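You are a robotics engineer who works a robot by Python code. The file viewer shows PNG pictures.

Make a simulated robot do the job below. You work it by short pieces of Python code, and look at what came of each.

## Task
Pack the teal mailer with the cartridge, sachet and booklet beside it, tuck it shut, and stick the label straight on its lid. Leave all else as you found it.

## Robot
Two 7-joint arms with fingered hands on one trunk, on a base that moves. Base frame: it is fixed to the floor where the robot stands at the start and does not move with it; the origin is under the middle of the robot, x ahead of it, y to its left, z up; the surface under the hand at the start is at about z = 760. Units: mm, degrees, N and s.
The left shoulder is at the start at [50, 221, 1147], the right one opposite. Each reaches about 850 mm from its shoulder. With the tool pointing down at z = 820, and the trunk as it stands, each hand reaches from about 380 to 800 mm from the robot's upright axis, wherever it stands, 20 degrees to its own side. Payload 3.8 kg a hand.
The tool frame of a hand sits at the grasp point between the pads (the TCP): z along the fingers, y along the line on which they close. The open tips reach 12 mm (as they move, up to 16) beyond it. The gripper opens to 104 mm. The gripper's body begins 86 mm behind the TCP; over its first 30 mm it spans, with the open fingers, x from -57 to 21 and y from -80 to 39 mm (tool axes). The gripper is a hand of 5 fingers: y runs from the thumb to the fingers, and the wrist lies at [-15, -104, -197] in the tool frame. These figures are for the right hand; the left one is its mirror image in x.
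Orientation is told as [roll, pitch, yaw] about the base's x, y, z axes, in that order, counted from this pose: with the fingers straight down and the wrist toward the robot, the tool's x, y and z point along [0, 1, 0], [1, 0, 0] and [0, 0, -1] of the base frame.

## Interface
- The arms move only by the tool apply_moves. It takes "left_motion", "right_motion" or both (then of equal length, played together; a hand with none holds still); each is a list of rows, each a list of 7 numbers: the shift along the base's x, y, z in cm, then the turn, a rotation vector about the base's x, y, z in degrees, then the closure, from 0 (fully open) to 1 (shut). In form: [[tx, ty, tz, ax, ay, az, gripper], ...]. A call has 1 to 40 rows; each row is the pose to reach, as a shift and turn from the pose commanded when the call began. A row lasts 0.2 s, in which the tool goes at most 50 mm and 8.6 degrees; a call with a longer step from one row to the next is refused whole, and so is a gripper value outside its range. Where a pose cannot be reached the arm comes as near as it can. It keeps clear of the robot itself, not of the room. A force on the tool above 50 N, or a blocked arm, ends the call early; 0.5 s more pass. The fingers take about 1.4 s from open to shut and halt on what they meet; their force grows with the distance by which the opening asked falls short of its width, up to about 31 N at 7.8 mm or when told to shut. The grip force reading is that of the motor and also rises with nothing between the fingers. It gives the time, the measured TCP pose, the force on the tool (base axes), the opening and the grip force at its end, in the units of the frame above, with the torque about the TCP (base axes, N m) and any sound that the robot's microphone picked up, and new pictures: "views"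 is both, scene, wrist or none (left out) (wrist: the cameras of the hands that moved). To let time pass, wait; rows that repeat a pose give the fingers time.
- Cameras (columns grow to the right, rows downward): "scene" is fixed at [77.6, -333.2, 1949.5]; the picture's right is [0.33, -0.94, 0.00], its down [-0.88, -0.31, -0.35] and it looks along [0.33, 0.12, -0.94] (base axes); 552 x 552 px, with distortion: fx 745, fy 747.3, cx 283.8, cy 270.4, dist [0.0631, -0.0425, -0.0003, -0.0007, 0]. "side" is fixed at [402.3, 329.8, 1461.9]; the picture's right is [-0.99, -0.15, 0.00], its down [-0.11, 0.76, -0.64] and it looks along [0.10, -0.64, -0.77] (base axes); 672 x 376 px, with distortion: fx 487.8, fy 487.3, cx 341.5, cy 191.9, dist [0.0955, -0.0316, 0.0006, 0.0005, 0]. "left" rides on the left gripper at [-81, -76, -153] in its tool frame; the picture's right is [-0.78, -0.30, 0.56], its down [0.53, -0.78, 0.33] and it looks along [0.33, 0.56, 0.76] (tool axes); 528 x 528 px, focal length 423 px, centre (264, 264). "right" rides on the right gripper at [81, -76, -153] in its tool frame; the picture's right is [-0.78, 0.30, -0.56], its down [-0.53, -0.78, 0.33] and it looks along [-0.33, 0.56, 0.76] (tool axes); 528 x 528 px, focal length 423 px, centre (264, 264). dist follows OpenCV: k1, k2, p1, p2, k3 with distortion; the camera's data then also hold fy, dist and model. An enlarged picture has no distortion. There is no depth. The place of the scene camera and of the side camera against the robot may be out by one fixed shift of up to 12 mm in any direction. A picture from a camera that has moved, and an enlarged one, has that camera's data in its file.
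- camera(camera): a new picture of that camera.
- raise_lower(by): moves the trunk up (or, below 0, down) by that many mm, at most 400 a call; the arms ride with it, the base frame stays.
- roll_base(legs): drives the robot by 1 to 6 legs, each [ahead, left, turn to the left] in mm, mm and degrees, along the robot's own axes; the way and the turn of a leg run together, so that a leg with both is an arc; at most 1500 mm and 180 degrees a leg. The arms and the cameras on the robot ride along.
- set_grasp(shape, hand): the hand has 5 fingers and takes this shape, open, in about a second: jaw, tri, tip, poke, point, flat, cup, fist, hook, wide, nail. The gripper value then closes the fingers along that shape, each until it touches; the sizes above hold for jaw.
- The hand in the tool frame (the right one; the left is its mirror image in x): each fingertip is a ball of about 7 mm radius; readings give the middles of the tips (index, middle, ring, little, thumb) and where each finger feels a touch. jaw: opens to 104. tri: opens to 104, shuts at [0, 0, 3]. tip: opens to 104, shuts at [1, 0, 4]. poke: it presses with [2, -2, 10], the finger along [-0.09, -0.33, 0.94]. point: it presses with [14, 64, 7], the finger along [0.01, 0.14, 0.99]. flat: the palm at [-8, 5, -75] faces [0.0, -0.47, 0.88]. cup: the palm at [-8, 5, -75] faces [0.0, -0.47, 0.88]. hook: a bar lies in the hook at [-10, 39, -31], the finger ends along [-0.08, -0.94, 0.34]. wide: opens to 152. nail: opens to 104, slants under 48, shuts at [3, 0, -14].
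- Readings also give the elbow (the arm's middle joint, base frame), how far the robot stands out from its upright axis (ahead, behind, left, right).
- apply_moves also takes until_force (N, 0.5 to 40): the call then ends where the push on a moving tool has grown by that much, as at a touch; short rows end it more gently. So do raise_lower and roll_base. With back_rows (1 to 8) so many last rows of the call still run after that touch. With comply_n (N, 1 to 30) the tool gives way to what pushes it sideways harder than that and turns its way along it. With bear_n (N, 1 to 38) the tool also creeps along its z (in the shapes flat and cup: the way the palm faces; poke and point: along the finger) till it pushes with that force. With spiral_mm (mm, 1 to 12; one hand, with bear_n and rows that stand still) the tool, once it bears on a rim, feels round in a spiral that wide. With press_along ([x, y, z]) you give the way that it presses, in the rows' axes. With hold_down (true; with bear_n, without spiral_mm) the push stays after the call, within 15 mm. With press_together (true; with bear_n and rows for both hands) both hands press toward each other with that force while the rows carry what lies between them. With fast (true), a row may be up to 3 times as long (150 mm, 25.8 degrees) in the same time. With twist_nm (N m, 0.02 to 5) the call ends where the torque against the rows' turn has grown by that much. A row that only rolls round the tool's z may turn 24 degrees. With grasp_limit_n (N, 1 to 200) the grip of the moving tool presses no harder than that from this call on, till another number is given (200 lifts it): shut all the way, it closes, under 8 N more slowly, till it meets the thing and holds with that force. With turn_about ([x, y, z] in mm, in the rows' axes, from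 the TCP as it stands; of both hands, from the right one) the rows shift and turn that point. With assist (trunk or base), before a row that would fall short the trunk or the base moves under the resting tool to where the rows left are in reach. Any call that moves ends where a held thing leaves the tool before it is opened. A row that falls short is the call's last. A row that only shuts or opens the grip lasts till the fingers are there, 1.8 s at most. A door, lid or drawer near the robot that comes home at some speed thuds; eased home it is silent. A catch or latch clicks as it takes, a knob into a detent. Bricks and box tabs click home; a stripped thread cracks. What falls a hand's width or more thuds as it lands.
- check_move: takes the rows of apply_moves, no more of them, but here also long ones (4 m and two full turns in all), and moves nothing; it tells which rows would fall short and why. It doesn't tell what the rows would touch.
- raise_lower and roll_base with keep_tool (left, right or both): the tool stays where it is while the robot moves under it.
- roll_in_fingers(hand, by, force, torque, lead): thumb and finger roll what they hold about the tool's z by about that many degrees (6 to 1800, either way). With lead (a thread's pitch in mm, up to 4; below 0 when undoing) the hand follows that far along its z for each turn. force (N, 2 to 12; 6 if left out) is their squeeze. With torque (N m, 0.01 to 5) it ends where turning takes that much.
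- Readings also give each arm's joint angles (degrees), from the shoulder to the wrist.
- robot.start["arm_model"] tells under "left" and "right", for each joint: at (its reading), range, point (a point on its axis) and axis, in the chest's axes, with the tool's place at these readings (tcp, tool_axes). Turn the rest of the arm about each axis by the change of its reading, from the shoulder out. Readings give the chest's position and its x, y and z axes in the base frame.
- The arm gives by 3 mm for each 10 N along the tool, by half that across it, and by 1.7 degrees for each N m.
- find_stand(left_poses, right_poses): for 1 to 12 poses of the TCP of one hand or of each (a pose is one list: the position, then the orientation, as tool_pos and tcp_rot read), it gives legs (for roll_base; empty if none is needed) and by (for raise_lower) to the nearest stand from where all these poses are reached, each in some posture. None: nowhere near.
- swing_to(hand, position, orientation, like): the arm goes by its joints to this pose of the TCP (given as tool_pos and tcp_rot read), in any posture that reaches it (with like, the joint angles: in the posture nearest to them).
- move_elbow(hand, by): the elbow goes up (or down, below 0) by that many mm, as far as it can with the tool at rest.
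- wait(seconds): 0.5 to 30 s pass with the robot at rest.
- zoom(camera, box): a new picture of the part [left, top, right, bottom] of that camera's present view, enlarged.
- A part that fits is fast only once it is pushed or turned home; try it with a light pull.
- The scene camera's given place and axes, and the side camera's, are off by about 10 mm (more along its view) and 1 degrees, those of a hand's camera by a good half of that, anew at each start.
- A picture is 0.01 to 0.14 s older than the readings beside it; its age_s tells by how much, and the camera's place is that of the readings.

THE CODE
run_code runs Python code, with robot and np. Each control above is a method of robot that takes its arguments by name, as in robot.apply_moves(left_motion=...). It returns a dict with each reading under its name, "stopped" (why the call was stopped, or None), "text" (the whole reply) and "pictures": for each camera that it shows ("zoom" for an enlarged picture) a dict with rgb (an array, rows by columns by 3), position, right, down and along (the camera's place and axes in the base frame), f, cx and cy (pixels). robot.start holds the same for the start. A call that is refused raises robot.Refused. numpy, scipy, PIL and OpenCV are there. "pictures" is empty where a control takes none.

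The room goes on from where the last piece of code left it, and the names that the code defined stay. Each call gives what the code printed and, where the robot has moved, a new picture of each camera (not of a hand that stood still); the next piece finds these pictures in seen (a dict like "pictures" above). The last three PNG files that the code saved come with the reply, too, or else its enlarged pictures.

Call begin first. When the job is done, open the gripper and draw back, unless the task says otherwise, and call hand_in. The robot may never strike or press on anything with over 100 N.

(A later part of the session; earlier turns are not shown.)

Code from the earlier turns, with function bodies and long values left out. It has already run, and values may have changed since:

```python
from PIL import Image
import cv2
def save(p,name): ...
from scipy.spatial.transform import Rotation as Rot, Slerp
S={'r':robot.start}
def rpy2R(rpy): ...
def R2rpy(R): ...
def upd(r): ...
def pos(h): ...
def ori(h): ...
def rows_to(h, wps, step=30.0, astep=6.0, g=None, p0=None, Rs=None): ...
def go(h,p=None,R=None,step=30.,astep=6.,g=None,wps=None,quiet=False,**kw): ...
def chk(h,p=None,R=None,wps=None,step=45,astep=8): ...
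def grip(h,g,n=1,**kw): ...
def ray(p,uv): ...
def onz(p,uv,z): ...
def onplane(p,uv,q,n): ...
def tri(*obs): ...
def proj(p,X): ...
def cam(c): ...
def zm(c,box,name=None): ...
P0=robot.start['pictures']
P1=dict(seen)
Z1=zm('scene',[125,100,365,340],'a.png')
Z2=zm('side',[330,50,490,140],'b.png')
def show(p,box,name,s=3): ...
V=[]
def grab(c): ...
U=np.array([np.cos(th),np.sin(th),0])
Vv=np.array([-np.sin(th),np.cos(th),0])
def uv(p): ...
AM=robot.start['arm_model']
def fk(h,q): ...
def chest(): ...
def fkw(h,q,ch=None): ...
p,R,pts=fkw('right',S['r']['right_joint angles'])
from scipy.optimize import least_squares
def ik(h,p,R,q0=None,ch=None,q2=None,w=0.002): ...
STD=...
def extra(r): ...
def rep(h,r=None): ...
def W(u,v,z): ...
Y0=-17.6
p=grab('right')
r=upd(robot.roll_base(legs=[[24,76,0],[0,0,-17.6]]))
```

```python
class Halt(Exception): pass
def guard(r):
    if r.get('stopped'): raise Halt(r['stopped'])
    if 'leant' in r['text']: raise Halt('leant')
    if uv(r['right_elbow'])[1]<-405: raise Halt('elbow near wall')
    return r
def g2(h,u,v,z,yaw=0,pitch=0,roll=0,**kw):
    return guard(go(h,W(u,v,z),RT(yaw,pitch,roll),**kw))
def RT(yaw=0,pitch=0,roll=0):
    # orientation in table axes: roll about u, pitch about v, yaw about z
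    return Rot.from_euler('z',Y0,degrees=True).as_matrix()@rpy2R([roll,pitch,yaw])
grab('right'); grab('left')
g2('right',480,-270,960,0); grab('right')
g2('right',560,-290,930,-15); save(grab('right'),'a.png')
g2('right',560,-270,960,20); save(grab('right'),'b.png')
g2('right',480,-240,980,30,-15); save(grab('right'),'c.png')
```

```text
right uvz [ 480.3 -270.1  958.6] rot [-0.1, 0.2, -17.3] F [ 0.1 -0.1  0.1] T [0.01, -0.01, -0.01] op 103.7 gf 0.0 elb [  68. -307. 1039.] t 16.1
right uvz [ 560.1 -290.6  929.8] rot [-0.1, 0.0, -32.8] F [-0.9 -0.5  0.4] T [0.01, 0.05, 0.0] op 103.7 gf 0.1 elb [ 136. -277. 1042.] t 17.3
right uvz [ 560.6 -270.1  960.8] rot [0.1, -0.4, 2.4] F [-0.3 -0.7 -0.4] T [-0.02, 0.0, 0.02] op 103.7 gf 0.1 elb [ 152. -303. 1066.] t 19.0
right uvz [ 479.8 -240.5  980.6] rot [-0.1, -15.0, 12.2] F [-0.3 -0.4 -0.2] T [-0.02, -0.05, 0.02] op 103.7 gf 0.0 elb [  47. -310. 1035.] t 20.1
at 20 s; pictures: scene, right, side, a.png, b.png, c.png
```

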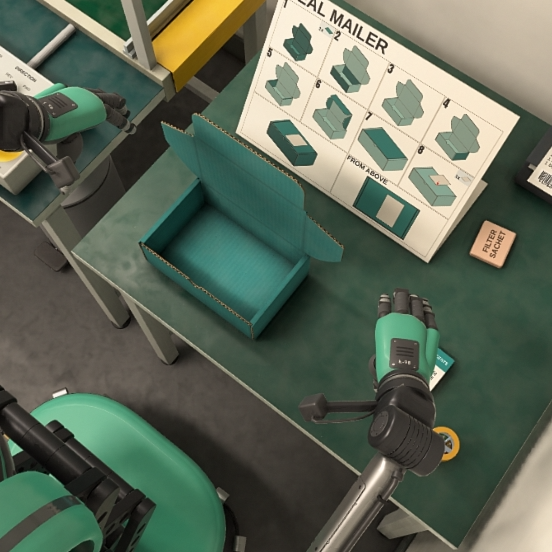

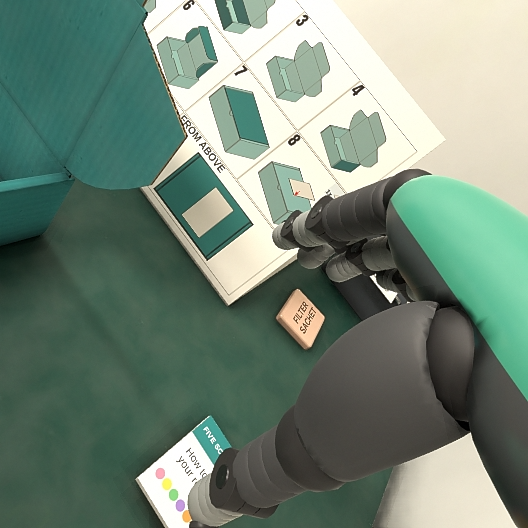

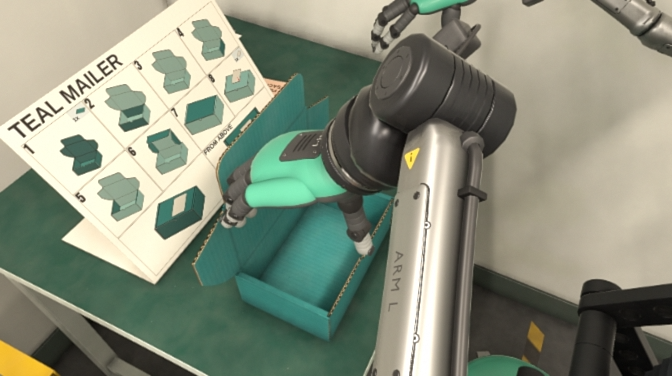

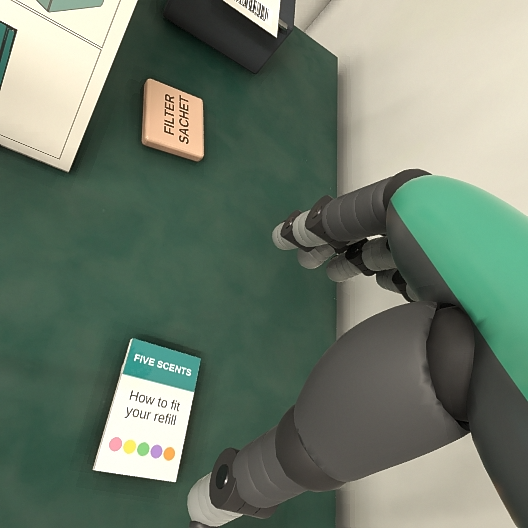

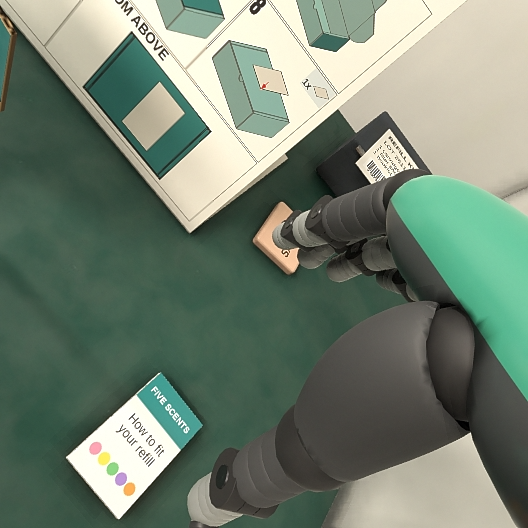

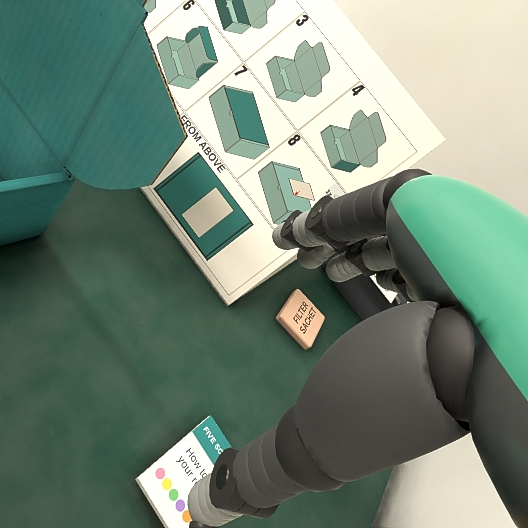

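```python
g2('right',450,-220,1000,20,-10,20); save(grab('right'),'a.png')
g2('right',430,-200,1040,45,-20,0); grab('right')
g2('right',450,-260,950,0,0,-15); grab('right')
g2('right',420,-260,980,0,0,0); grab('right')
g2('left',420,200,1100,10,-20,0); save(grab('left'),'b.png')
g2('left',430,160,1120,-15,-25,0); grab('left')
g2('left',400,200,1100,10,-25,-20); save(grab('left'),'c.png')
```

```text
right uvz [ 449.9 -219.7  999.6] rot [20.5, -9.9, 2.7] F [ 1.  -0.5  1.1] T [0.04, -0.02, 0.03] op 103.7 gf 0.2 elb [  47. -308. 1035.] t 21.4
right uvz [ 430.8 -200.5 1040.6] rot [-0.5, -19.8, 27.5] F [ 0.2 -0.7 -0.2] T [0.0, -0.04, 0.01] op 103.7 gf 0.0 elb [  31. -315. 1036.] t 22.9
right uvz [ 449.4 -260.2  950.3] rot [-14.7, -0.3, -17.8] F [-0.4 -0.2 -0.6] T [-0.02, 0.01, -0.04] op 103.7 gf 0.0 elb [  45. -288. 1021.] t 25.2
right uvz [ 420.1 -259.1  979.3] rot [0.0, 0.1, -17.6] F [ 0.1  0.3 -0.3] T [-0.05, 0.04, 0.03] op 103.7 gf 0.2 elb [  30. -286. 1020.] t 26.2
left uvz [ 421.1  199.5 1101. ] rot [-0.2, -20.2, -7.6] F [0.2 0.8 0.2] T [0.02, 0.01, 0.0] op 103.9 gf 0.1 elb [ 210.  504. 1180.] t 27.4
left uvz [ 430.7  160.4 1118.3] rot [0.4, -24.8, -32.7] F [0.5 0.4 0.3] T [0.01, 0.03, -0.02] op 103.9 gf 0.0 elb [ 186.  533. 1202.] t 29.0
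left uvz [ 427.2  164.4 1114.8] rot [-2.0, -25.1, -29.9] F [-0.  1.  0.] T [0.03, -0.02, 0.0] op 103.9 gf 0.1 elb [ 175.  541. 1199.] t 29.6
  >> left hand out of reach, approached as far as the arm can: row 1 (row 1: joint 4 at its end (1 is at the shoulder); short by 6.0 mm and 2.0 degrees)
at 30 s; pictures: scene, right, left, side, a.png, b.png, c.png
```

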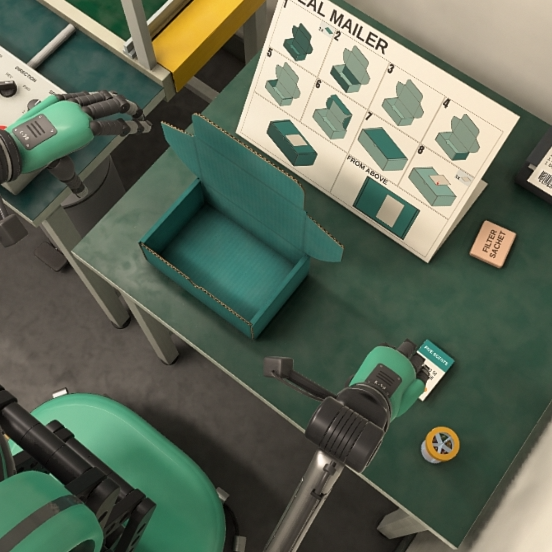

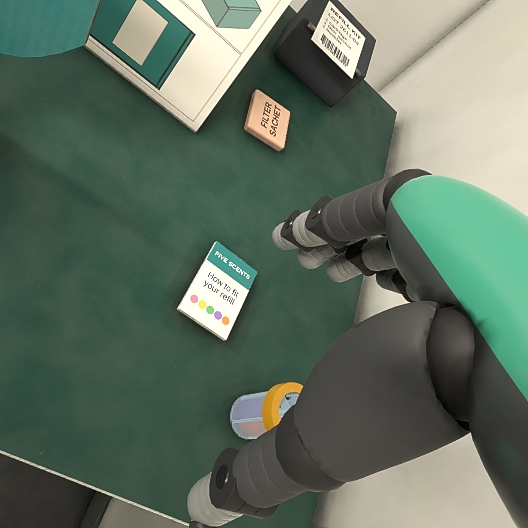

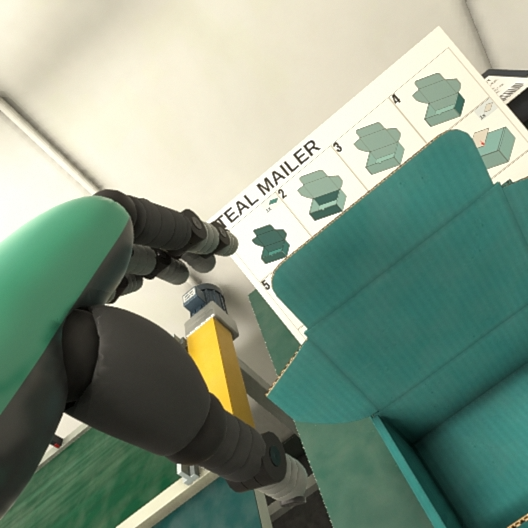

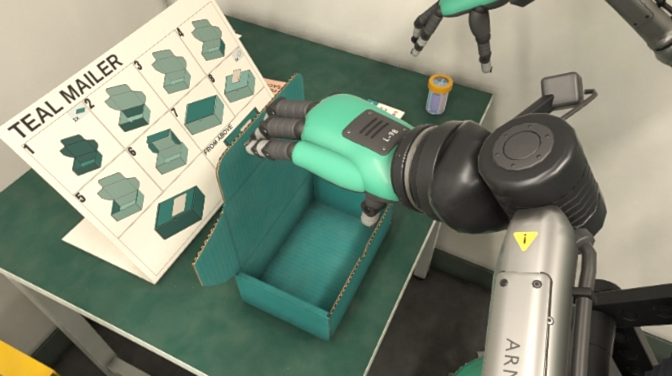

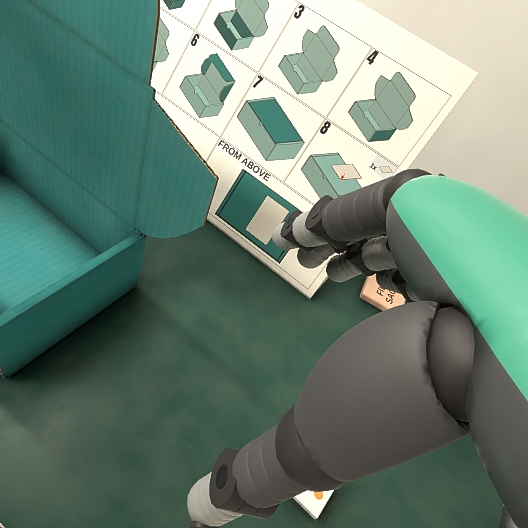

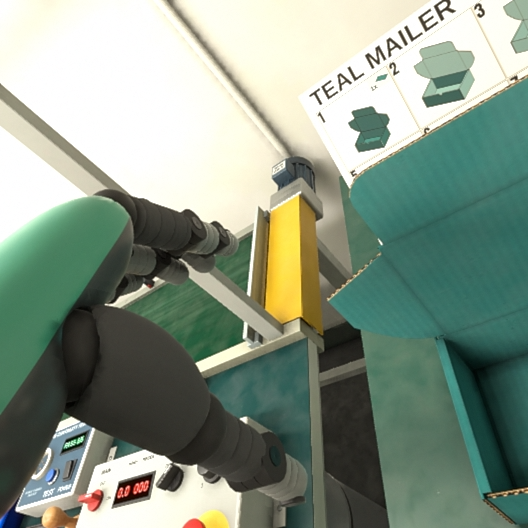

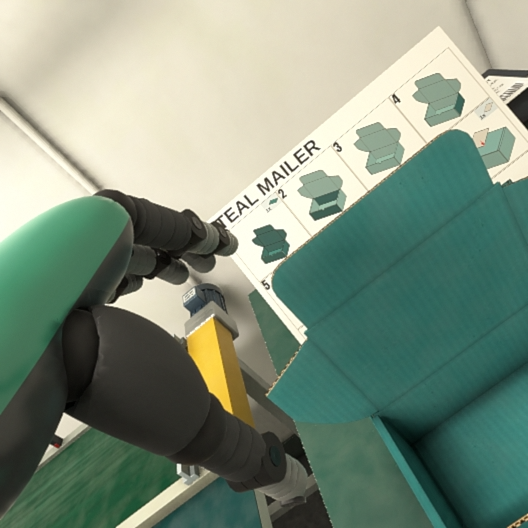

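```python
import itertools,time
VV=list(V)
for k in ('left','right'):
    p=dict(P0[k]);p['cam']=k;VV.append(p)
p=dict(P1['left']);p['cam']='left';VV.append(p)
p=dict(seen['scene']);p['cam']='scene';VV.append(p)
p=dict(P0['side']);p['cam']='side';VV.append(p)
def handmask(c):
    m=np.full((528,528),255,np.uint8)
    poly=np.array([(265,215),(400,160),(528,180),(528,528),(175,528),(180,480),(280,390),(330,320),(300,280)])
    if c=='left': poly=poly*[-1,1]+[515,0]; poly[:,1]+=np.array([5,20,20,0,0,-15,-10,0,5]); poly[2,0]=0;poly[3,0]=0
    cv2.fillPoly(m,[poly.astype(np.int32)],0); return m
def projN(p,X):
    X=X-p['position']; c=np.stack([X@p['right'],X@p['down'],X@p['along']],-1); x,y=c[...,0]/c[...,2],c[...,1]/c[...,2]
    if p.get('dist') is not None:
        k1,k2,p1,p2,k3=p['dist'];r2=x*x+y*y;k=1+k1*r2+k2*r2*r2+k3*r2**3
        x,y=x*k+2*p1*x*y+p2*(r2+2*x*x),y*k+p1*(r2+2*y*y)+2*p2*x*y
    o=np.stack([p['cx']+p['f']*x,p['cy']+p.get('fy',p['f'])*y],-1); o[c[...,2]<=0]=-1e4
    return o
def rect(p,o,ex,ey,w,h,s=1.,mask=None):
    xs,ys=np.meshgrid(np.arange(int(w*s))/s,np.arange(int(h*s))/s)
    X=o+xs[...,None]*ex+ys[...,None]*ey; q=projN(p,X).astype(np.float32)
    im=cv2.remap(np.asarray(p['rgb']).astype(np.uint8),q[...,0],q[...,1],cv2.INTER_CUBIC)
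    if mask is None: return im
    return im,cv2.remap(mask,q[...,0],q[...,1],cv2.INTER_NEAREST),q
# board plane from right views
vA=V[-5+0]
print(len(VV))
b1,_=tri((V[5],(69,171)),(V[6],(191,233)),(V[7],(228,305))); print(uv(b1),_)
for i,p in enumerate(V): print(i,p['cam'],uv(p['tp']).round(0))
```

```text
22
[ 282.11  -52.52 1338.13] [114.7, 97.8, 108.7]
0 right [ 473. -255.  992.]
1 right [ 523. -249. 1009.]
2 right [ 528. -248. 1010.]
3 right [ 471. -200. 1007.]
4 right [ 387. -253. 1008.]
5 left [ 429.  202. 1080.]
6 right [ 480. -270.  959.]
7 right [ 560. -291.  930.]
8 right [ 561. -270.  961.]
9 right [ 480. -240.  981.]
10 right [ 450. -220. 1000.]
11 right [ 431. -201. 1041.]
12 right [ 449. -260.  950.]
13 right [ 420. -259.  979.]
14 left [ 421.  199. 1101.]
15 left [ 431.  160. 1118.]
16 left [ 427.  164. 1115.]
at 30 s; pictures: none, as the robot has not moved
```

```python
b1,e=tri((V[7],(69,171)),(V[8],(191,233)),(V[9],(228,305))); print(uv(b1),e)
b2,e=tri((V[9],(444,139)),(V[10],(478,72)),(V[3],(483,63)),(V[16],(441,26))); print(uv(b2),e)
b3,e=tri((V[14],(299,95)),(V[5],(159,22))); print(uv(b3),e)
ex=(b2-b3)/np.linalg.norm(b2-b3); ey=b1-b2; ey-=ex*(ey@ex); Hh=np.linalg.norm(ey); ey/=Hh
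print(np.linalg.norm(b2-b3),Hh)
sift=cv2.SIFT_create(contrastThreshold=0.02)
planes=[(b3-20*ex-20*ey,ex,ey,480,360,1.6),(W(960,-130,778),-Vv,-U,350,560,1.6)]
FE=[]
for p in VV:
    m=handmask(p['cam']) if p['cam'] in('left','right') else np.full(p['rgb'].shape[:2],255,np.uint8)
    m[:4]=0;m[-4:]=0;m[:,:4]=0;m[:,-4:]=0
    fs=[]
    for pl in planes:
        im,mm,q=rect(p,*pl,mask=m); mm=cv2.erode(mm,np.ones((9,9),np.uint8))
        kp,de=sift.detectAndCompute(cv2.cvtColor(im,cv2.COLOR_RGB2GRAY),mm)
        xy=np.array([k.pt for k in kp]).reshape(-1,2)
        X=pl[0]+xy[:,:1]/pl[5]*pl[1]+xy[:,1:]/pl[5]*pl[2]
        fs.append((xy/pl[5],projN(p,X),de))
    FE.append(fs)
bf=cv2.BFMatcher(); M=[]
for i,j in itertools.combinations(range(len(VV)),2):
    if np.linalg.norm(VV[i]['position']-VV[j]['position'])<25: continue
    for k in range(2):
        a,b=FE[i][k],FE[j][k]
        if len(a[0])<8 or len(b[0])<8: continue
        ms=[m for m,n in bf.knnMatch(a[2],b[2],k=2) if m.distance<0.7*n.distance and np.linalg.norm(a[0][m.queryIdx]-b[0][m.trainIdx])<40]
        if len(ms)<8: continue
        A=np.array([a[0][m.queryIdx] for m in ms]);B=np.array([b[0][m.trainIdx] for m in ms])
        Hm,inl=cv2.findHomography(A,B,cv2.RANSAC,1.2)
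        if Hm is None or inl.sum()<8: continue
        ms=[m for m,ok in zip(ms,inl[:,0]) if ok]
        if len(ms)>25: ms=[ms[t] for t in np.random.permutation(len(ms))[:25]]
        M.append((i,j,k,np.array([a[1][m.queryIdx] for m in ms]),np.array([b[1][m.trainIdx] for m in ms])))
from collections import Counter
print(Counter((VV[i]['cam'],VV[j]['cam'],k) for i,j,k,_,_ in M))
Image.fromarray(rect(VV[-2],*planes[0])).save('a.png')
```

```text
[ 723.02 -199.49  743.6 ] [1.4, 1.6, 0.5]
[ 872.77 -201.68 1022.93] [2.3, 1.4, 3.2, 3.2]
[ 819.35  215.7  1043.42] [0.5, 0.5]
421.2870864726131 316.85328043056404
Counter({('right', 'right', 1): 77, ('right', 'right', 0): 73, ('right', 'left', 0): 21, ('right', 'scene', 0): 9, ('right', 'side', 0): 7, ('right', 'scene', 1): 7, ('left', 'left', 0): 7, ('left', 'scene', 0): 5, ('left', 'side', 0): 5, ('left', 'right', 0): 4, ('scene', 'side', 0): 1})
at 30 s; pictures: a.png
```

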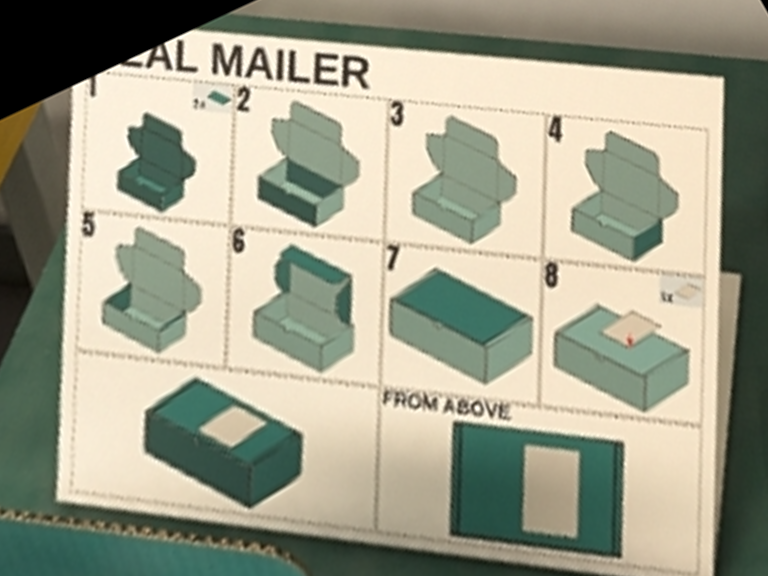

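```python
CAMS=['right','left','scene','side']
def camR(p): 
    R=np.array([p['right'],p['down'],p['along']],float).T; u,_,vt=np.linalg.svd(R); return u@vt
def cdirs(p,UV):
    UV=np.array(UV,float).reshape(-1,2); f=p['f'];fy=p.get('fy',f)
    if p.get('dist') is not None:
        xy=cv2.undistortPoints(UV[:,None],np.array([[f,0,p['cx']],[0,fy,p['cy']],[0,0,1]]),np.array(p['dist'],float))[:,0]
    else: xy=(UV-[p['cx'],p['cy']])/[f,fy]
    d=np.c_[xy,np.ones(len(xy))]; return d/np.linalg.norm(d,axis=1,keepdims=True)
Z1['cam']='scene'; Z2['cam']='side'
sdv=VV[-1]; scv=VV[-2]; L0v=VV[17]; L1v=VV[19]; R0v=VV[18]
man=[ [(Z1,(35,327)),(sdv,(329.3,316)),(L1v,(470,327)),(V[5],(430,391))],
      [(Z1,(291,516)),(sdv,(393,198)),(V[10],(1,371))],
      [(Z1,(84,51)),(sdv,(192.5,263.5)),(L1v,(332,149)),(V[5],(255,252)),(V[14],(328,299)),(V[16],(267,396))],
      [(scv,(73,255)),(L1v,(381,423)),(V[5],(380,509))],
      [(Z2,(165,205)),(V[7],(201,357)),(V[8],(201,425))],
      [(Z2,(112,268)),(V[7],(132,338)),(V[8],(160,373))],
      [(Z2,(267,325)),(V[7],(93,470)),(V[8],(66,457))],
      [(Z2,(314,259)),(V[7],(176,482)),(V[8],(118,519))],
    ]
PR=[(VV[i],VV[j],cdirs(VV[i],a),cdirs(VV[j],b),1.) for i,j,k,a,b in M]
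for m in man:
    for (p,a),(q,b) in itertools.combinations(m,2): PR.append((p,q,cdirs(p,a),cdirs(q,b),2.))
PR=[(CAMS.index(p['cam']),camR(p),np.array(p['position']),CAMS.index(q['cam']),camR(q),np.array(q['position']),a,b,w) for p,q,a,b,w in PR]
def res(x):
    x=x.reshape(4,6); dR=Rot.from_rotvec(x[:,:3],degrees=True).as_matrix(); out=[]
    for ci,Ra,oa,cj,Rb,ob,a,b,w in PR:
        da=a@(Ra@dR[ci]).T; db=b@(Rb@dR[cj]).T; t=ob+Rb@x[cj,3:]-oa-Ra@x[ci,3:]
        n=np.cross(da,db); nn=np.linalg.norm(n,axis=1)
        # Sampson-like angular error
        e=n@t; g=np.sqrt(np.sum(np.cross(db,t)**2,1)+np.sum(np.cross(t,da)**2,1))
        out.append(w*e/g*450)
    sg=np.array([[.6]*3+[4]*3]*2+[[1]*3+[10]*3]*2)
    out.append((x/sg).ravel()*1.0)
    return np.concatenate(out)
print(np.median(np.abs(res(np.zeros(24)))))
s=least_squares(res,np.zeros(24),loss='soft_l1',f_scale=0.7)
XC=s.x.reshape(4,6); print(XC, np.median(np.abs(s.fun)), len(s.fun))
def fix(p,c=None):
    c=c or p['cam']
    if p.get('fixed'): return p
    x=XC[CAMS.index(c)]; R=camR(p); q=dict(p); q['cam']=c; q['fixed']=True
    q['position']=np.array(p['position'])+R@x[3:]; R=R@Rot.from_rotvec(x[:3],degrees=True).as_matrix()
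    q['right'],q['down'],q['along']=R.T; return q
for m in man:
    X,e=tri(*[(fix(p),a) for p,a in m]); print(uv(X),e)
```

```text
1.4280621636632733
[[ 0.06  1.08 -0.11 -8.32  1.14 12.55]
 [-0.27 -0.04  0.06  8.75 -1.5  -9.06]
 [ 0.81 -0.55 -0.93 13.09  1.8   0.19]
 [-0.7  -0.46 -0.01 14.73  5.53  2.52]] 0.40038998820920396 4422
[418.21 179.87 835.35] [1.1, 0.5, 0.8, 1.8]
[419.92 -58.7  816.96] [12.2, 4.4, 13.0]
[566.48 238.69 951.67] [0.4, 0.2, 1.1, 0.4, 1.7, 0.9]
[355.14 320.72 695.44] [1.3, 1.0, 2.0]
[ 590.83 -334.27  763.56] [1.0, 1.3, 0.8]
[ 593.84 -278.26  763.76] [0.4, 0.1, 0.3]
[ 507.06 -271.67  766.2 ] [0.1, 0.2, 0.2]
[ 504.15 -328.4   764.92] [0.9, 1.1, 0.4]
at 30 s; pictures: none, as the robot has not moved
```

```python
from PIL import ImageDraw
def tips(h,r=None):
    r=r or S['r']; return np.array(r[h+'_tool_pos'])+np.array(r[h+'_fingertips'])@rpy2R(r[h+'_tcp_rot']).T
def mark(p,pts,name=None,s=1,col=(255,0,0),rad=None,im=None):
    if im is None:
        im=Image.fromarray(np.asarray(p['rgb']).astype(np.uint8)); 
        if s!=1: im=im.resize((im.width*s,im.height*s),Image.BICUBIC)
    d=ImageDraw.Draw(im)
    for X in pts:
        q=(proj(p,X)+.5)*s-.5; r=2 if rad is None else rad*p['f']*s/np.linalg.norm(X-p['position'])
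        d.ellipse([q[0]-r,q[1]-r,q[0]+r,q[1]+r],outline=col)
    if name: im.save(name)
    return im
def z(c,box):
    p=dict(zm(c,box)); p['cam']=c; return p
pa=z('right',[250,180,370,300]); im=mark(pa,tips('right'),rad=7,col=(0,0,255)); im=mark(fix(pa),tips('right'),rad=7,im=im)
pb=z('right',[150,408,270,528]); im2=mark(pb,tips('right'),rad=7,col=(0,0,255)); im2=mark(fix(pb),tips('right'),rad=7,im=im2)
pc=z('left',[140,190,260,310]); im3=mark(pc,tips('left'),rad=7,col=(0,0,255)); im3=mark(fix(pc),tips('left'),rad=7,im=im3)
pd=z('left',[220,408,340,528]); im4=mark(pd,tips('left'),rad=7,col=(0,0,255)); im4=mark(fix(pd),tips('left'),rad=7,im=im4)
def hcat(ims,name):
    w=sum(i.width for i in ims);h=max(i.height for i in ims);o=Image.new('RGB',(w,h));x=0
    for i in ims:o.paste(i,(x,0));x+=i.width
    o.save(name)
hcat([im,im2],'a.png');hcat([im3,im4],'b.png')
pe=z('side',[400,0,520,90]); im5=mark(pe,tips('right'),rad=7,col=(0,0,255)); im5=mark(fix(pe),tips('right'),rad=7,im=im5)
pf=z('scene',[40,80,170,210]); im6=mark(pf,tips('left'),rad=7,col=(0,0,255)); im6=mark(fix(pf),tips('left'),rad=7,im=im6)
hcat([im5,im6],'c.png')
```

```text
at 30 s; pictures: a.png, b.png, c.png
```

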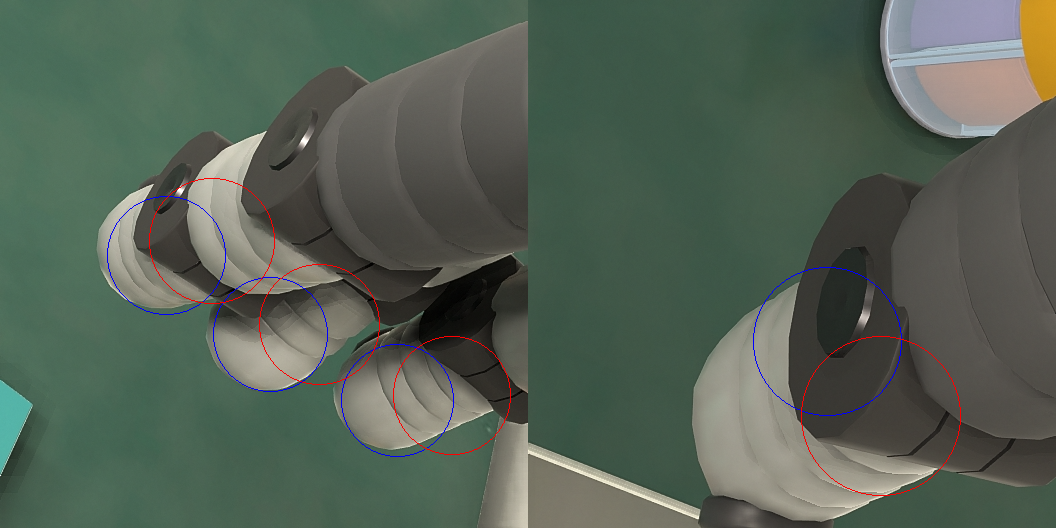

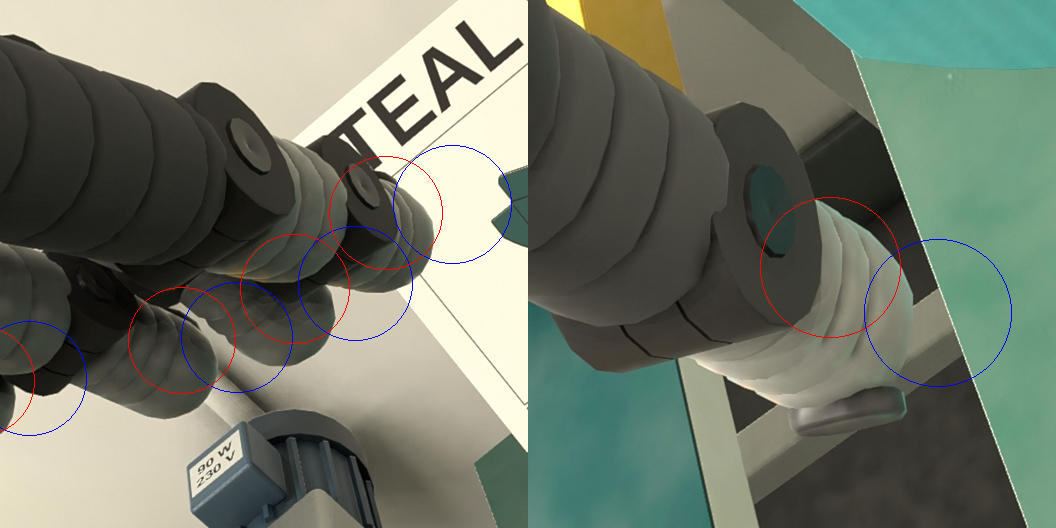

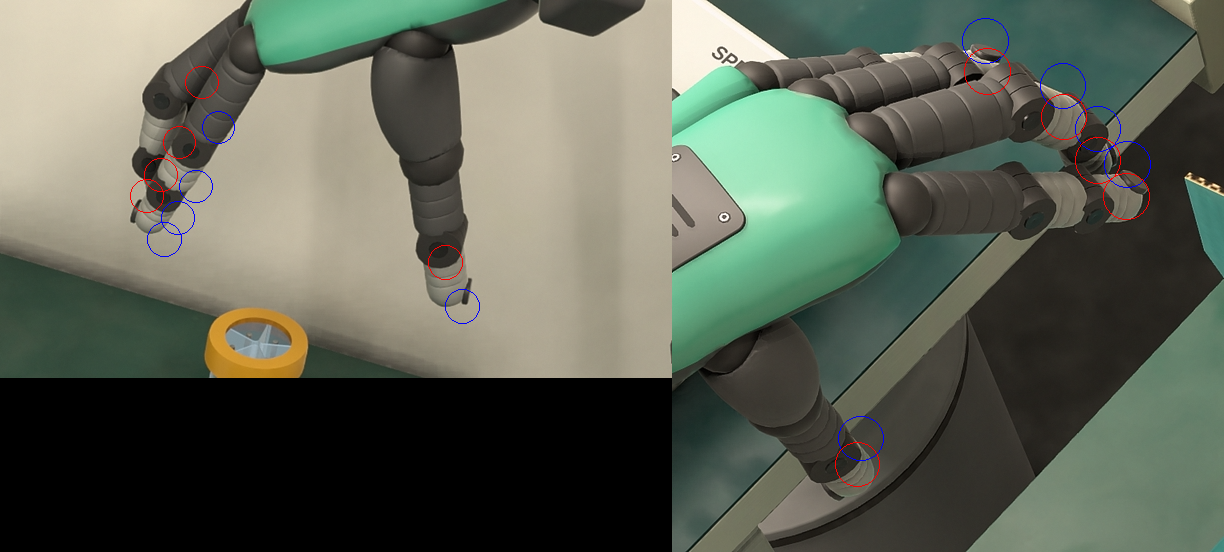

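```python
tr,tl=tips('right'),tips('left')
KP=[(pa,(157,247),tr[0],1),(pa,(265,333),tr[1],1),(pa,(391,393),tr[2],1),(pb,(770-528,432),tr[4],.5),
    (pc,(376,232),tl[0],1),(pc,(277,308),tl[1],1),(pc,(162,362),tl[2],1),(pd,(840-528,335),tl[4],.5),
    (pe,(151,217),tr[0],1),(pe,(445,290),tr[4],1),(pf,(1128-672,200),tl[0],1),(pf,(853-672,477),tl[4],1)]
man[1]=man[1][:2]
views=[]
def vid(p):
    for i,q in enumerate(views):
        if q['cam']==p['cam'] and np.linalg.norm(q['position']-p['position'])<1e-6: return i
    views.append(p); return len(views)-1
for p in VV: vid(p)
pre=[vid(p) for p in V[:4]+[L0v,L1v,R0v]]
PR0=[(VV[i],VV[j],cdirs(VV[i],a),cdirs(VV[j],b),1.) for i,j,k,a,b in M]
for m in man:
    for (p,a),(q,b) in itertools.combinations(m,2): PR0.append((p,q,cdirs(p,a),cdirs(q,b),2.))
IA=np.concatenate([[vid(p)]*len(a) for p,q,a,b,w in PR0]);IB=np.concatenate([[vid(q)]*len(a) for p,q,a,b,w in PR0])
DA=np.concatenate([a for p,q,a,b,w in PR0]);DB=np.concatenate([b for p,q,a,b,w in PR0]);WW=np.concatenate([[w*(1 if len(a)==1 else .5)]*len(a) for p,q,a,b,w in PR0])
KI=[vid(p) for p,_,_,_ in KP]; KD=np.concatenate([cdirs(p,a) for p,a,_,_ in KP]); KX=np.array([X for _,_,X,_ in KP]); KW=np.array([w for *_,w in KP])
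nv=len(views); VR=np.array([camR(p) for p in views]); VO=np.array([p['position'] for p in views]); VC=np.array([CAMS.index(p['cam']) for p in views])
ispre=np.array([i in pre for i in range(nv)]); ishand=VC<2
def poses(x):
    xc=x[:24].reshape(4,6); xb=x[24:27]; xv=x[27:].reshape(nv,6)*ishand[:,None]
    dR=Rot.from_rotvec(xc[:,:3],degrees=True).as_matrix()
    O=VO+np.einsum('nij,nj->ni',VR,xc[VC,3:]); R=VR@dR[VC]
    O0,R0_=O.copy(),R.copy()
    R=Rot.from_rotvec(xv[:,:3],degrees=True).as_matrix()@R; O=O+xv[:,3:]
    Rb=Rot.from_euler('z',xb[2],degrees=True).as_matrix()
    O[ispre]=O[ispre]@Rb.T+[xb[0],xb[1],0]; R[ispre]=Rb@R[ispre]
    return O,R,O0,R0_
def res(x):
    O,R,O0,R0_=poses(x)
    da=np.einsum('nij,nj->ni',R[IA],DA);db=np.einsum('nij,nj->ni',R[IB],DB);t=O[IB]-O[IA]
    e=np.sum(np.cross(da,db)*t,1); g=np.sqrt(np.sum(np.cross(db,t)**2,1)+np.sum(np.cross(t,da)**2,1))
    c=np.einsum('nji,nj->ni',R0_[KI],KX-O0[KI]); k=(c[:,:2]-KD[:,:2]/KD[:,2:]*c[:,2:])*KW[:,None]*np.where(VC[KI]<2,2.5,1.)[:,None]
    sg=np.r_[np.array([[.6]*3+[4,4,7]]*2+[[1]*3+[10]*3]*2).ravel(),[5,5,.5],np.tile([.15]*3+[.6]*3,nv)]
    rr=WW*e/g*450; rr=np.sign(rr)*np.sqrt(2*.25*(np.sqrt(1+rr**2/.25)-1))
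    return np.r_[rr,k.ravel(),x/sg]
s=least_squares(res,np.zeros(27+6*nv),max_nfev=30)
XC=s.x[:24].reshape(4,6); print(XC,s.x[24:27],np.median(np.abs(s.fun[:len(IA)])))
print(s.fun[len(IA):len(IA)+24].reshape(-1,2)); print(s.x[27:].reshape(nv,6))
for m in man:
    X,e=tri(*[(fix(p),a) for p,a in m]); print(uv(X),e)
```

```text
[[-0.32  0.47 -0.23  0.44 -0.75 11.55]
 [-0.12  0.72 -0.29  6.69 -3.71 -3.4 ]
 [ 0.58  0.37 -0.58 -4.04 -3.79  4.37]
 [-0.17  0.56 -0.54  0.92  6.03  5.4 ]] [-0.04  0.16 -0.06] 0.060920996096002066
[[-1.04 -0.22]
 [-0.71 -1.  ]
 [ 1.46  2.02]
 [ 1.63 -1.54]
 [-0.29  0.2 ]
 [ 1.18  0.31]
 [ 0.53 -0.3 ]
 [-1.35 -0.45]
 [-0.52  0.31]
 [ 0.86 -0.79]
 [-1.09  0.5 ]
 [-0.06 -1.23]]
[[ 0.04  0.01 -0.01 -0.39  0.12  0.26]
 [-0.07  0.04  0.09 -0.27  0.02  0.35]
 [ 0.03 -0.04  0.05  0.05  0.08  0.11]
 [ 0.09 -0.08  0.1   0.48  0.15 -0.24]
 [-0.12 -0.07 -0.07 -0.09 -0.2   0.28]
 [-0.02 -0.08 -0.1   0.17 -0.17  0.16]
 [ 0.01  0.12  0.04  0.27 -0.13 -0.44]
 [ 0.06  0.   -0.06 -0.08  0.13 -0.07]
 [ 0.1   0.14  0.04 -0.23  0.36 -0.25]
 [-0.09 -0.06 -0.09 -0.02 -0.17  0.04]
 [-0.1  -0.16  0.03  0.17  0.02  0.18]
 [ 0.21  0.18 -0.1  -0.2   0.07 -0.32]
 [ 0.02  0.14 -0.04 -0.02 -0.15 -0.33]
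 [-0.09 -0.14  0.03  0.08 -0.09  0.38]
 [-0.02  0.16  0.02 -0.4   0.13 -0.22]
 [-0.03 -0.04  0.27  0.13  0.36  0.08]
 [ 0.07 -0.07  0.09  0.17  0.19  0.15]
 [-0.04 -0.08 -0.05  0.08 -0.14  0.15]
 [ 0.01  0.03 -0.02 -0.04 -0.   -0.02]
 [-0.06 -0.03 -0.05  0.09 -0.22  0.15]
 [ 0.    0.    0.    0.    0.    0.  ]
 [ 0.    0.    0.    0.    0.    0.  ]
 [ 0.    0.    0.    0.    0.    0.  ]]
[421.05 175.83 840.38] [1.3, 0.9, 0.4, 0.8]
[421.64 -52.6  841.55] [0.3, 0.3]
[569.34 235.17 951.38] [0.3, 0.8, 1.4, 1.6, 2.4, 1.5]
[359.09 308.27 711.85] [1.4, 1.4, 1.8]
[ 588.07 -334.12  777.17] [1.1, 0.8, 0.5]
[ 591.79 -280.25  775.05] [0.4, 0.4, 0.8]
[ 506.63 -274.17  777.56] [0.6, 0.4, 1.0]
[ 503.59 -329.31  777.93] [0.2, 0.6, 0.7]
at 30 s; pictures: none, as the robot has not moved
```

```python
def zf(c,box,name=None):
    p=fix(z(c,box))
    if name: save(p,name)
    return p
def cf(c,name=None):
    p=fix(cam(c),c)
    if name: save(p,name)
    return p
def T(*obs):
    X,e=tri(*obs); print(uv(X).round(1),e); return uv(X)
g2('right',390,-280,930,-10,0,0)
A1=zf('right',[180,250,380,450],'a.png')
A2=zf('side',[400,60,480,120],'b.png')
A3=zf('scene',[410,415,470,475],'c.png')
```

```text
right uvz [ 387.4 -280.   930. ] rot [0.1, 0.1, -27.3] F [-0.7  0.2  0.2] T [-0.02, 0.0, 0.0] op 103.7 gf 0.1 elb [ -22. -266. 1010.] t 30.6
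at 31 s; pictures: scene, right, side, a.png, b.png, c.png
```

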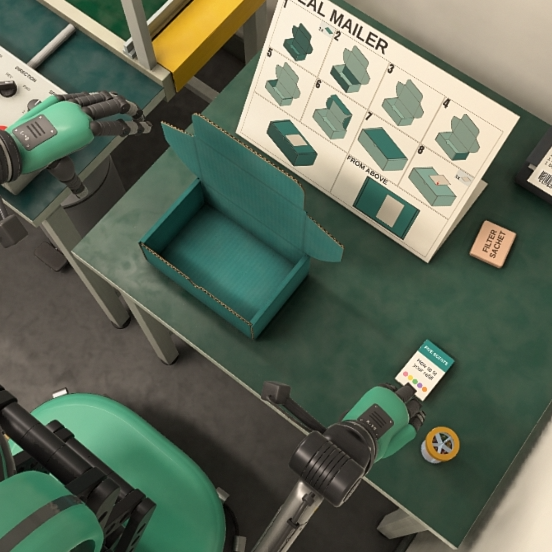

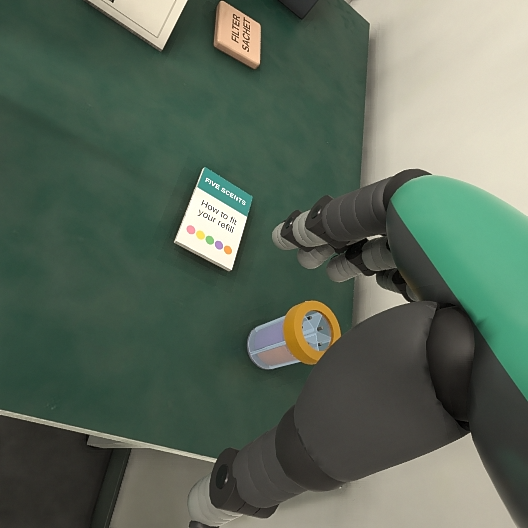

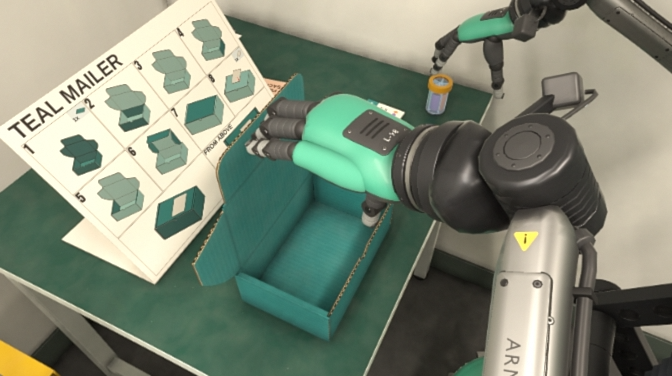

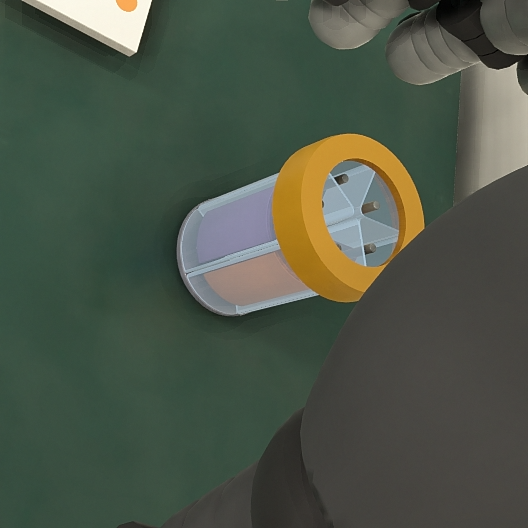

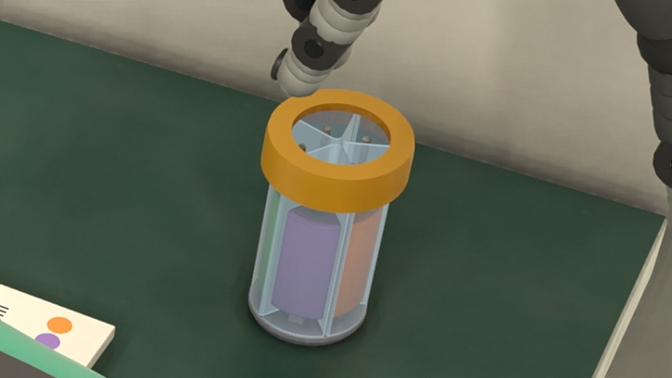

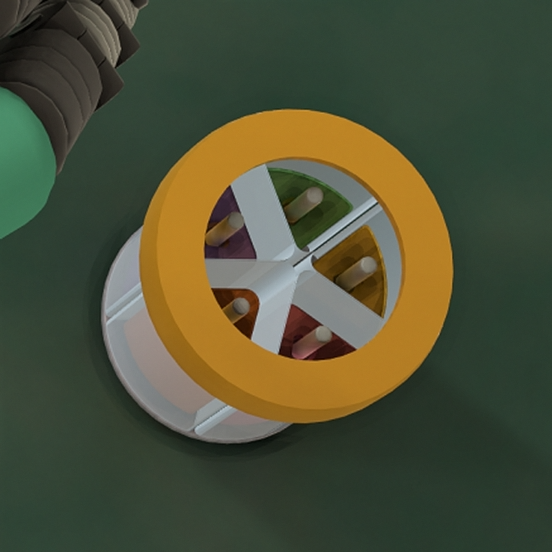

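```python
c=T((A1,(360,213)),(A2,(341,134)),(A3,(305,258)))
def circ(cu,r,zz,n=40): return [W(cu[0]+r*np.cos(a),cu[1]+r*np.sin(a),zz) for a in np.linspace(0,2*np.pi,n,endpoint=False)]
pts=circ(c,25,c[2])+circ(c,25,c[2]-18)+circ(c,21.5,760)
hcat([mark(A1,pts),mark(A2,pts)],'a.png')
F7,F13,F9=fix(V[7]),fix(V[13]),fix(V[9])
B1=zf('scene',[460,210,530,280]); B2=zf('right',[190,0,290,100])
hcat([mark(B1,[]),mark(B2,[])],'b.png')
Zf=fix(Z1); F10=fix(V[10]); F5=fix(V[5]); F14=fix(V[14]); sdf=fix(sdv); L1f=fix(L1v); F16=fix(V[16]); F3=fix(V[3])
print('BLtop');T((Zf,(168,181)),(sdf,(236,275.5)),(L1f,(432,186)),(F5,(358,260)))
print('BRtop');T((Zf,(419,357)),(sdf,(313,169)),(F10,(139,232)))
print('flapRtip');T((Zf,(503,338)),(F10,(217,179)),(fix(P1['side'],'side'),(328,97)))
print('lid corner L');T((Zf,(158,81)),(F5,(300,194)),(F14,(381,251)),(F16,(305,339)))
print('lid corner R');T((Zf,(415,256)),(F10,(153,89)),(F16,(497,184)))
```

```text
[ 453.3 -384.6  834.4] [1.1, 1.0, 0.9]
BLtop
[569.6 177.2 835.2] [0.7, 0.1, 1.1, 0.3]
BRtop
[567.2 -50.8 841.2] [1.2, 0.4, 1.0]
flapRtip
[ 569.7 -110.8  951.4] [1.2, 0.7, 0.8]
lid corner L
[571.4 169.3 976.5] [0.3, 1.3, 2.0, 0.9]
lid corner R
[570.3 -40.7 982.3] [1.1, 0.9, 0.3]
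at 31 s; pictures: a.png, b.png
```

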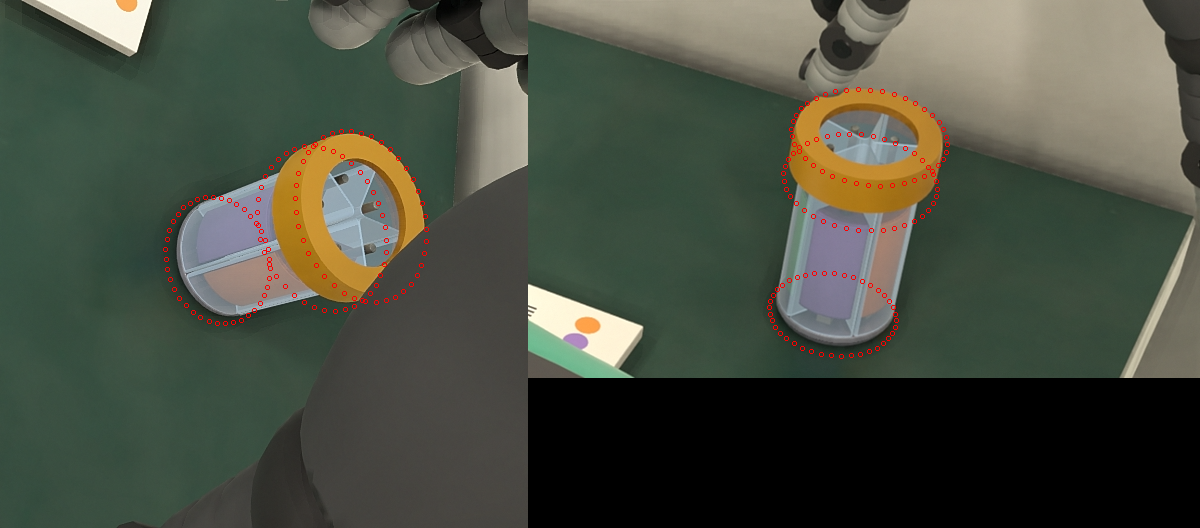

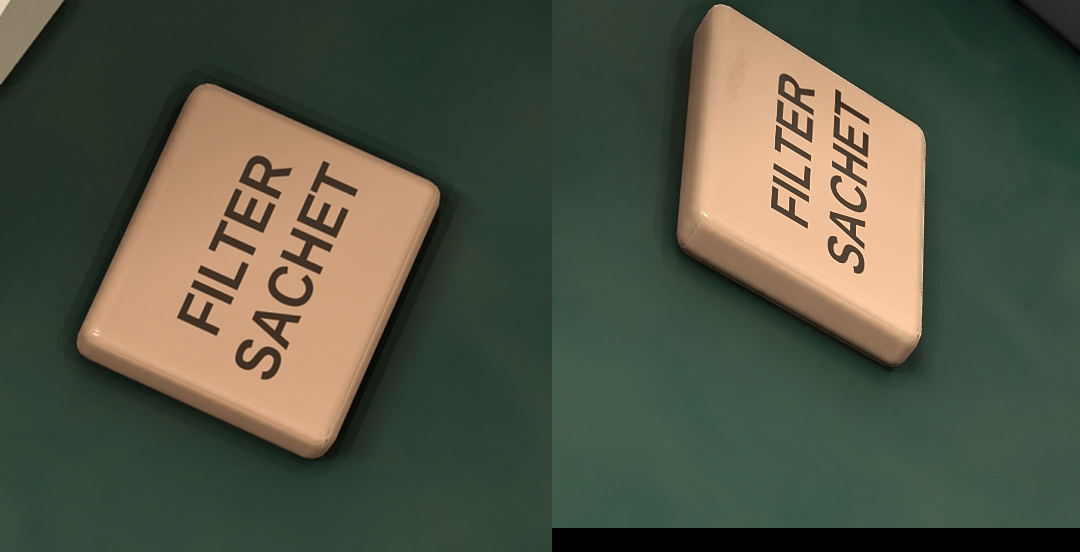

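```python
T((B1,(178,318)),(B2,(771-552,208)),(F7,(164,134)))
T((B1,(325,163)),(B2,(836-552,91)))
for p,q in [(B1,[(199,80),(443,187),(322,455),(76,340)]),(F7,[(147,78),(205,98),(205,158),(143,140)])]:
    print([uv(onz(p,a,770)).round(1) for a in q])
# cartridge foot: fit z and r from silhouette points
obs=[(A1,[(177,250),(182,222),(186,285),(200,303),(222,315)]),(A2,[(248,303),(258,326),(282,341),(312,346),(343,340),(364,322)]),(A3,[(102,325),(112,370),(140,410),(180,436),(230,444)])]
def f(x): return [np.linalg.norm(uv(onz(p,a,x[0]))[:2]-x[2:4])-x[1] for p,q in obs for a in q]+list((x[2:4]-c[:2])*.5)
s=least_squares(f,[762,20,*c[:2]]); print(s.x,np.abs(s.fun).max())
print('board foot');T((F7,(69,171)),(fix(V[8]),(191,233)),(F9,(228,305)),(fix(scv),(429,263)))
print('table back-right corner');T((F7,(338,57)),(F13,(396,113)),(fix(V[4]),(388,113)),(fix(seen['right'],'right'),(370,24)))
print('table front-right corner');T((fix(scv),(460,547)),(sdf,(493,94)))
```

```text
[ 781.  -268.3  770.5] [0.6, 0.8, 0.9]
[ 832.8 -274.4  770.1] [0.6, 0.6]
[array([ 832.9, -242.5,  770. ]), array([ 843.4, -298.4,  770. ]), array([ 773.2, -310.2,  770. ]), array([ 763.8, -253.9,  770. ])]
[array([ 832.3, -240.9,  770. ]), array([ 847.1, -299.3,  770. ]), array([ 776., -311.,  770.]), array([ 763.4, -252.2,  770. ])]
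[ 763.12   20.55  453.5  -385.52] 1.2199528482329143
board foot
[ 711.3 -206.9  761.4] [0.4, 1.6, 2.3, 1.8]
table back-right corner
[1074.2 -490.4  756.5] [2.4, 2.2, 1.5, 1.2]
table front-right corner
[ 357.7 -492.2  760.7] [0.9, 0.9]
at 31 s; pictures: none, as the robot has not moved
```

```python
g2('left',470,260,1080,-15,-10,0)
r=upd(robot.set_grasp(shape='tri',hand='right')); print(r['right_fingertips'])
g2('right',420,-330,920,-20,0,0,g=0.2)
r=g2('right',454,-383,890,-20,0,0); print(r['right_fingertips'])
```

```text
left uvz [ 469.6  260.4 1083.4] rot [0.2, -9.9, -32.4] F [-0.1 -0.7  0.6] T [-0.02, 0.02, 0.02] op 103.9 gf 0.0 elb [ 142.  567. 1227.] t 32.0
[[7.7, 58.1, 3.7], [-9.2, 58.8, 3.4], [-25.1, -7.0, -52.6], [-36.5, -9.0, -57.0], [-0.7, -60.3, 2.2]]
right uvz [ 420.3 -331.4  919.4] rot [-0.1, 0.1, -37.5] F [ 0.2 -1.1  0.5] T [0.02, -0.01, -0.01] op 82.3 gf 0.1 elb [  10. -270. 1009.] t 34.0
right uvz [ 455.7 -383.   892. ] rot [-0.1, 0.0, -37.5] F [-0.1  0.7  1. ] T [0.04, 0.03, -0.03] op 82.9 gf 0.1 elb [  42. -283. 1016.] t 35.2
[[9.3, 49.2, 3.8], [-8.6, 49.6, 4.7], [-24.1, -6.8, -55.5], [-34.8, -7.6, -61.7], [-0.6, -48.8, 3.1]]
at 35 s; pictures: scene, right, left, side
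```

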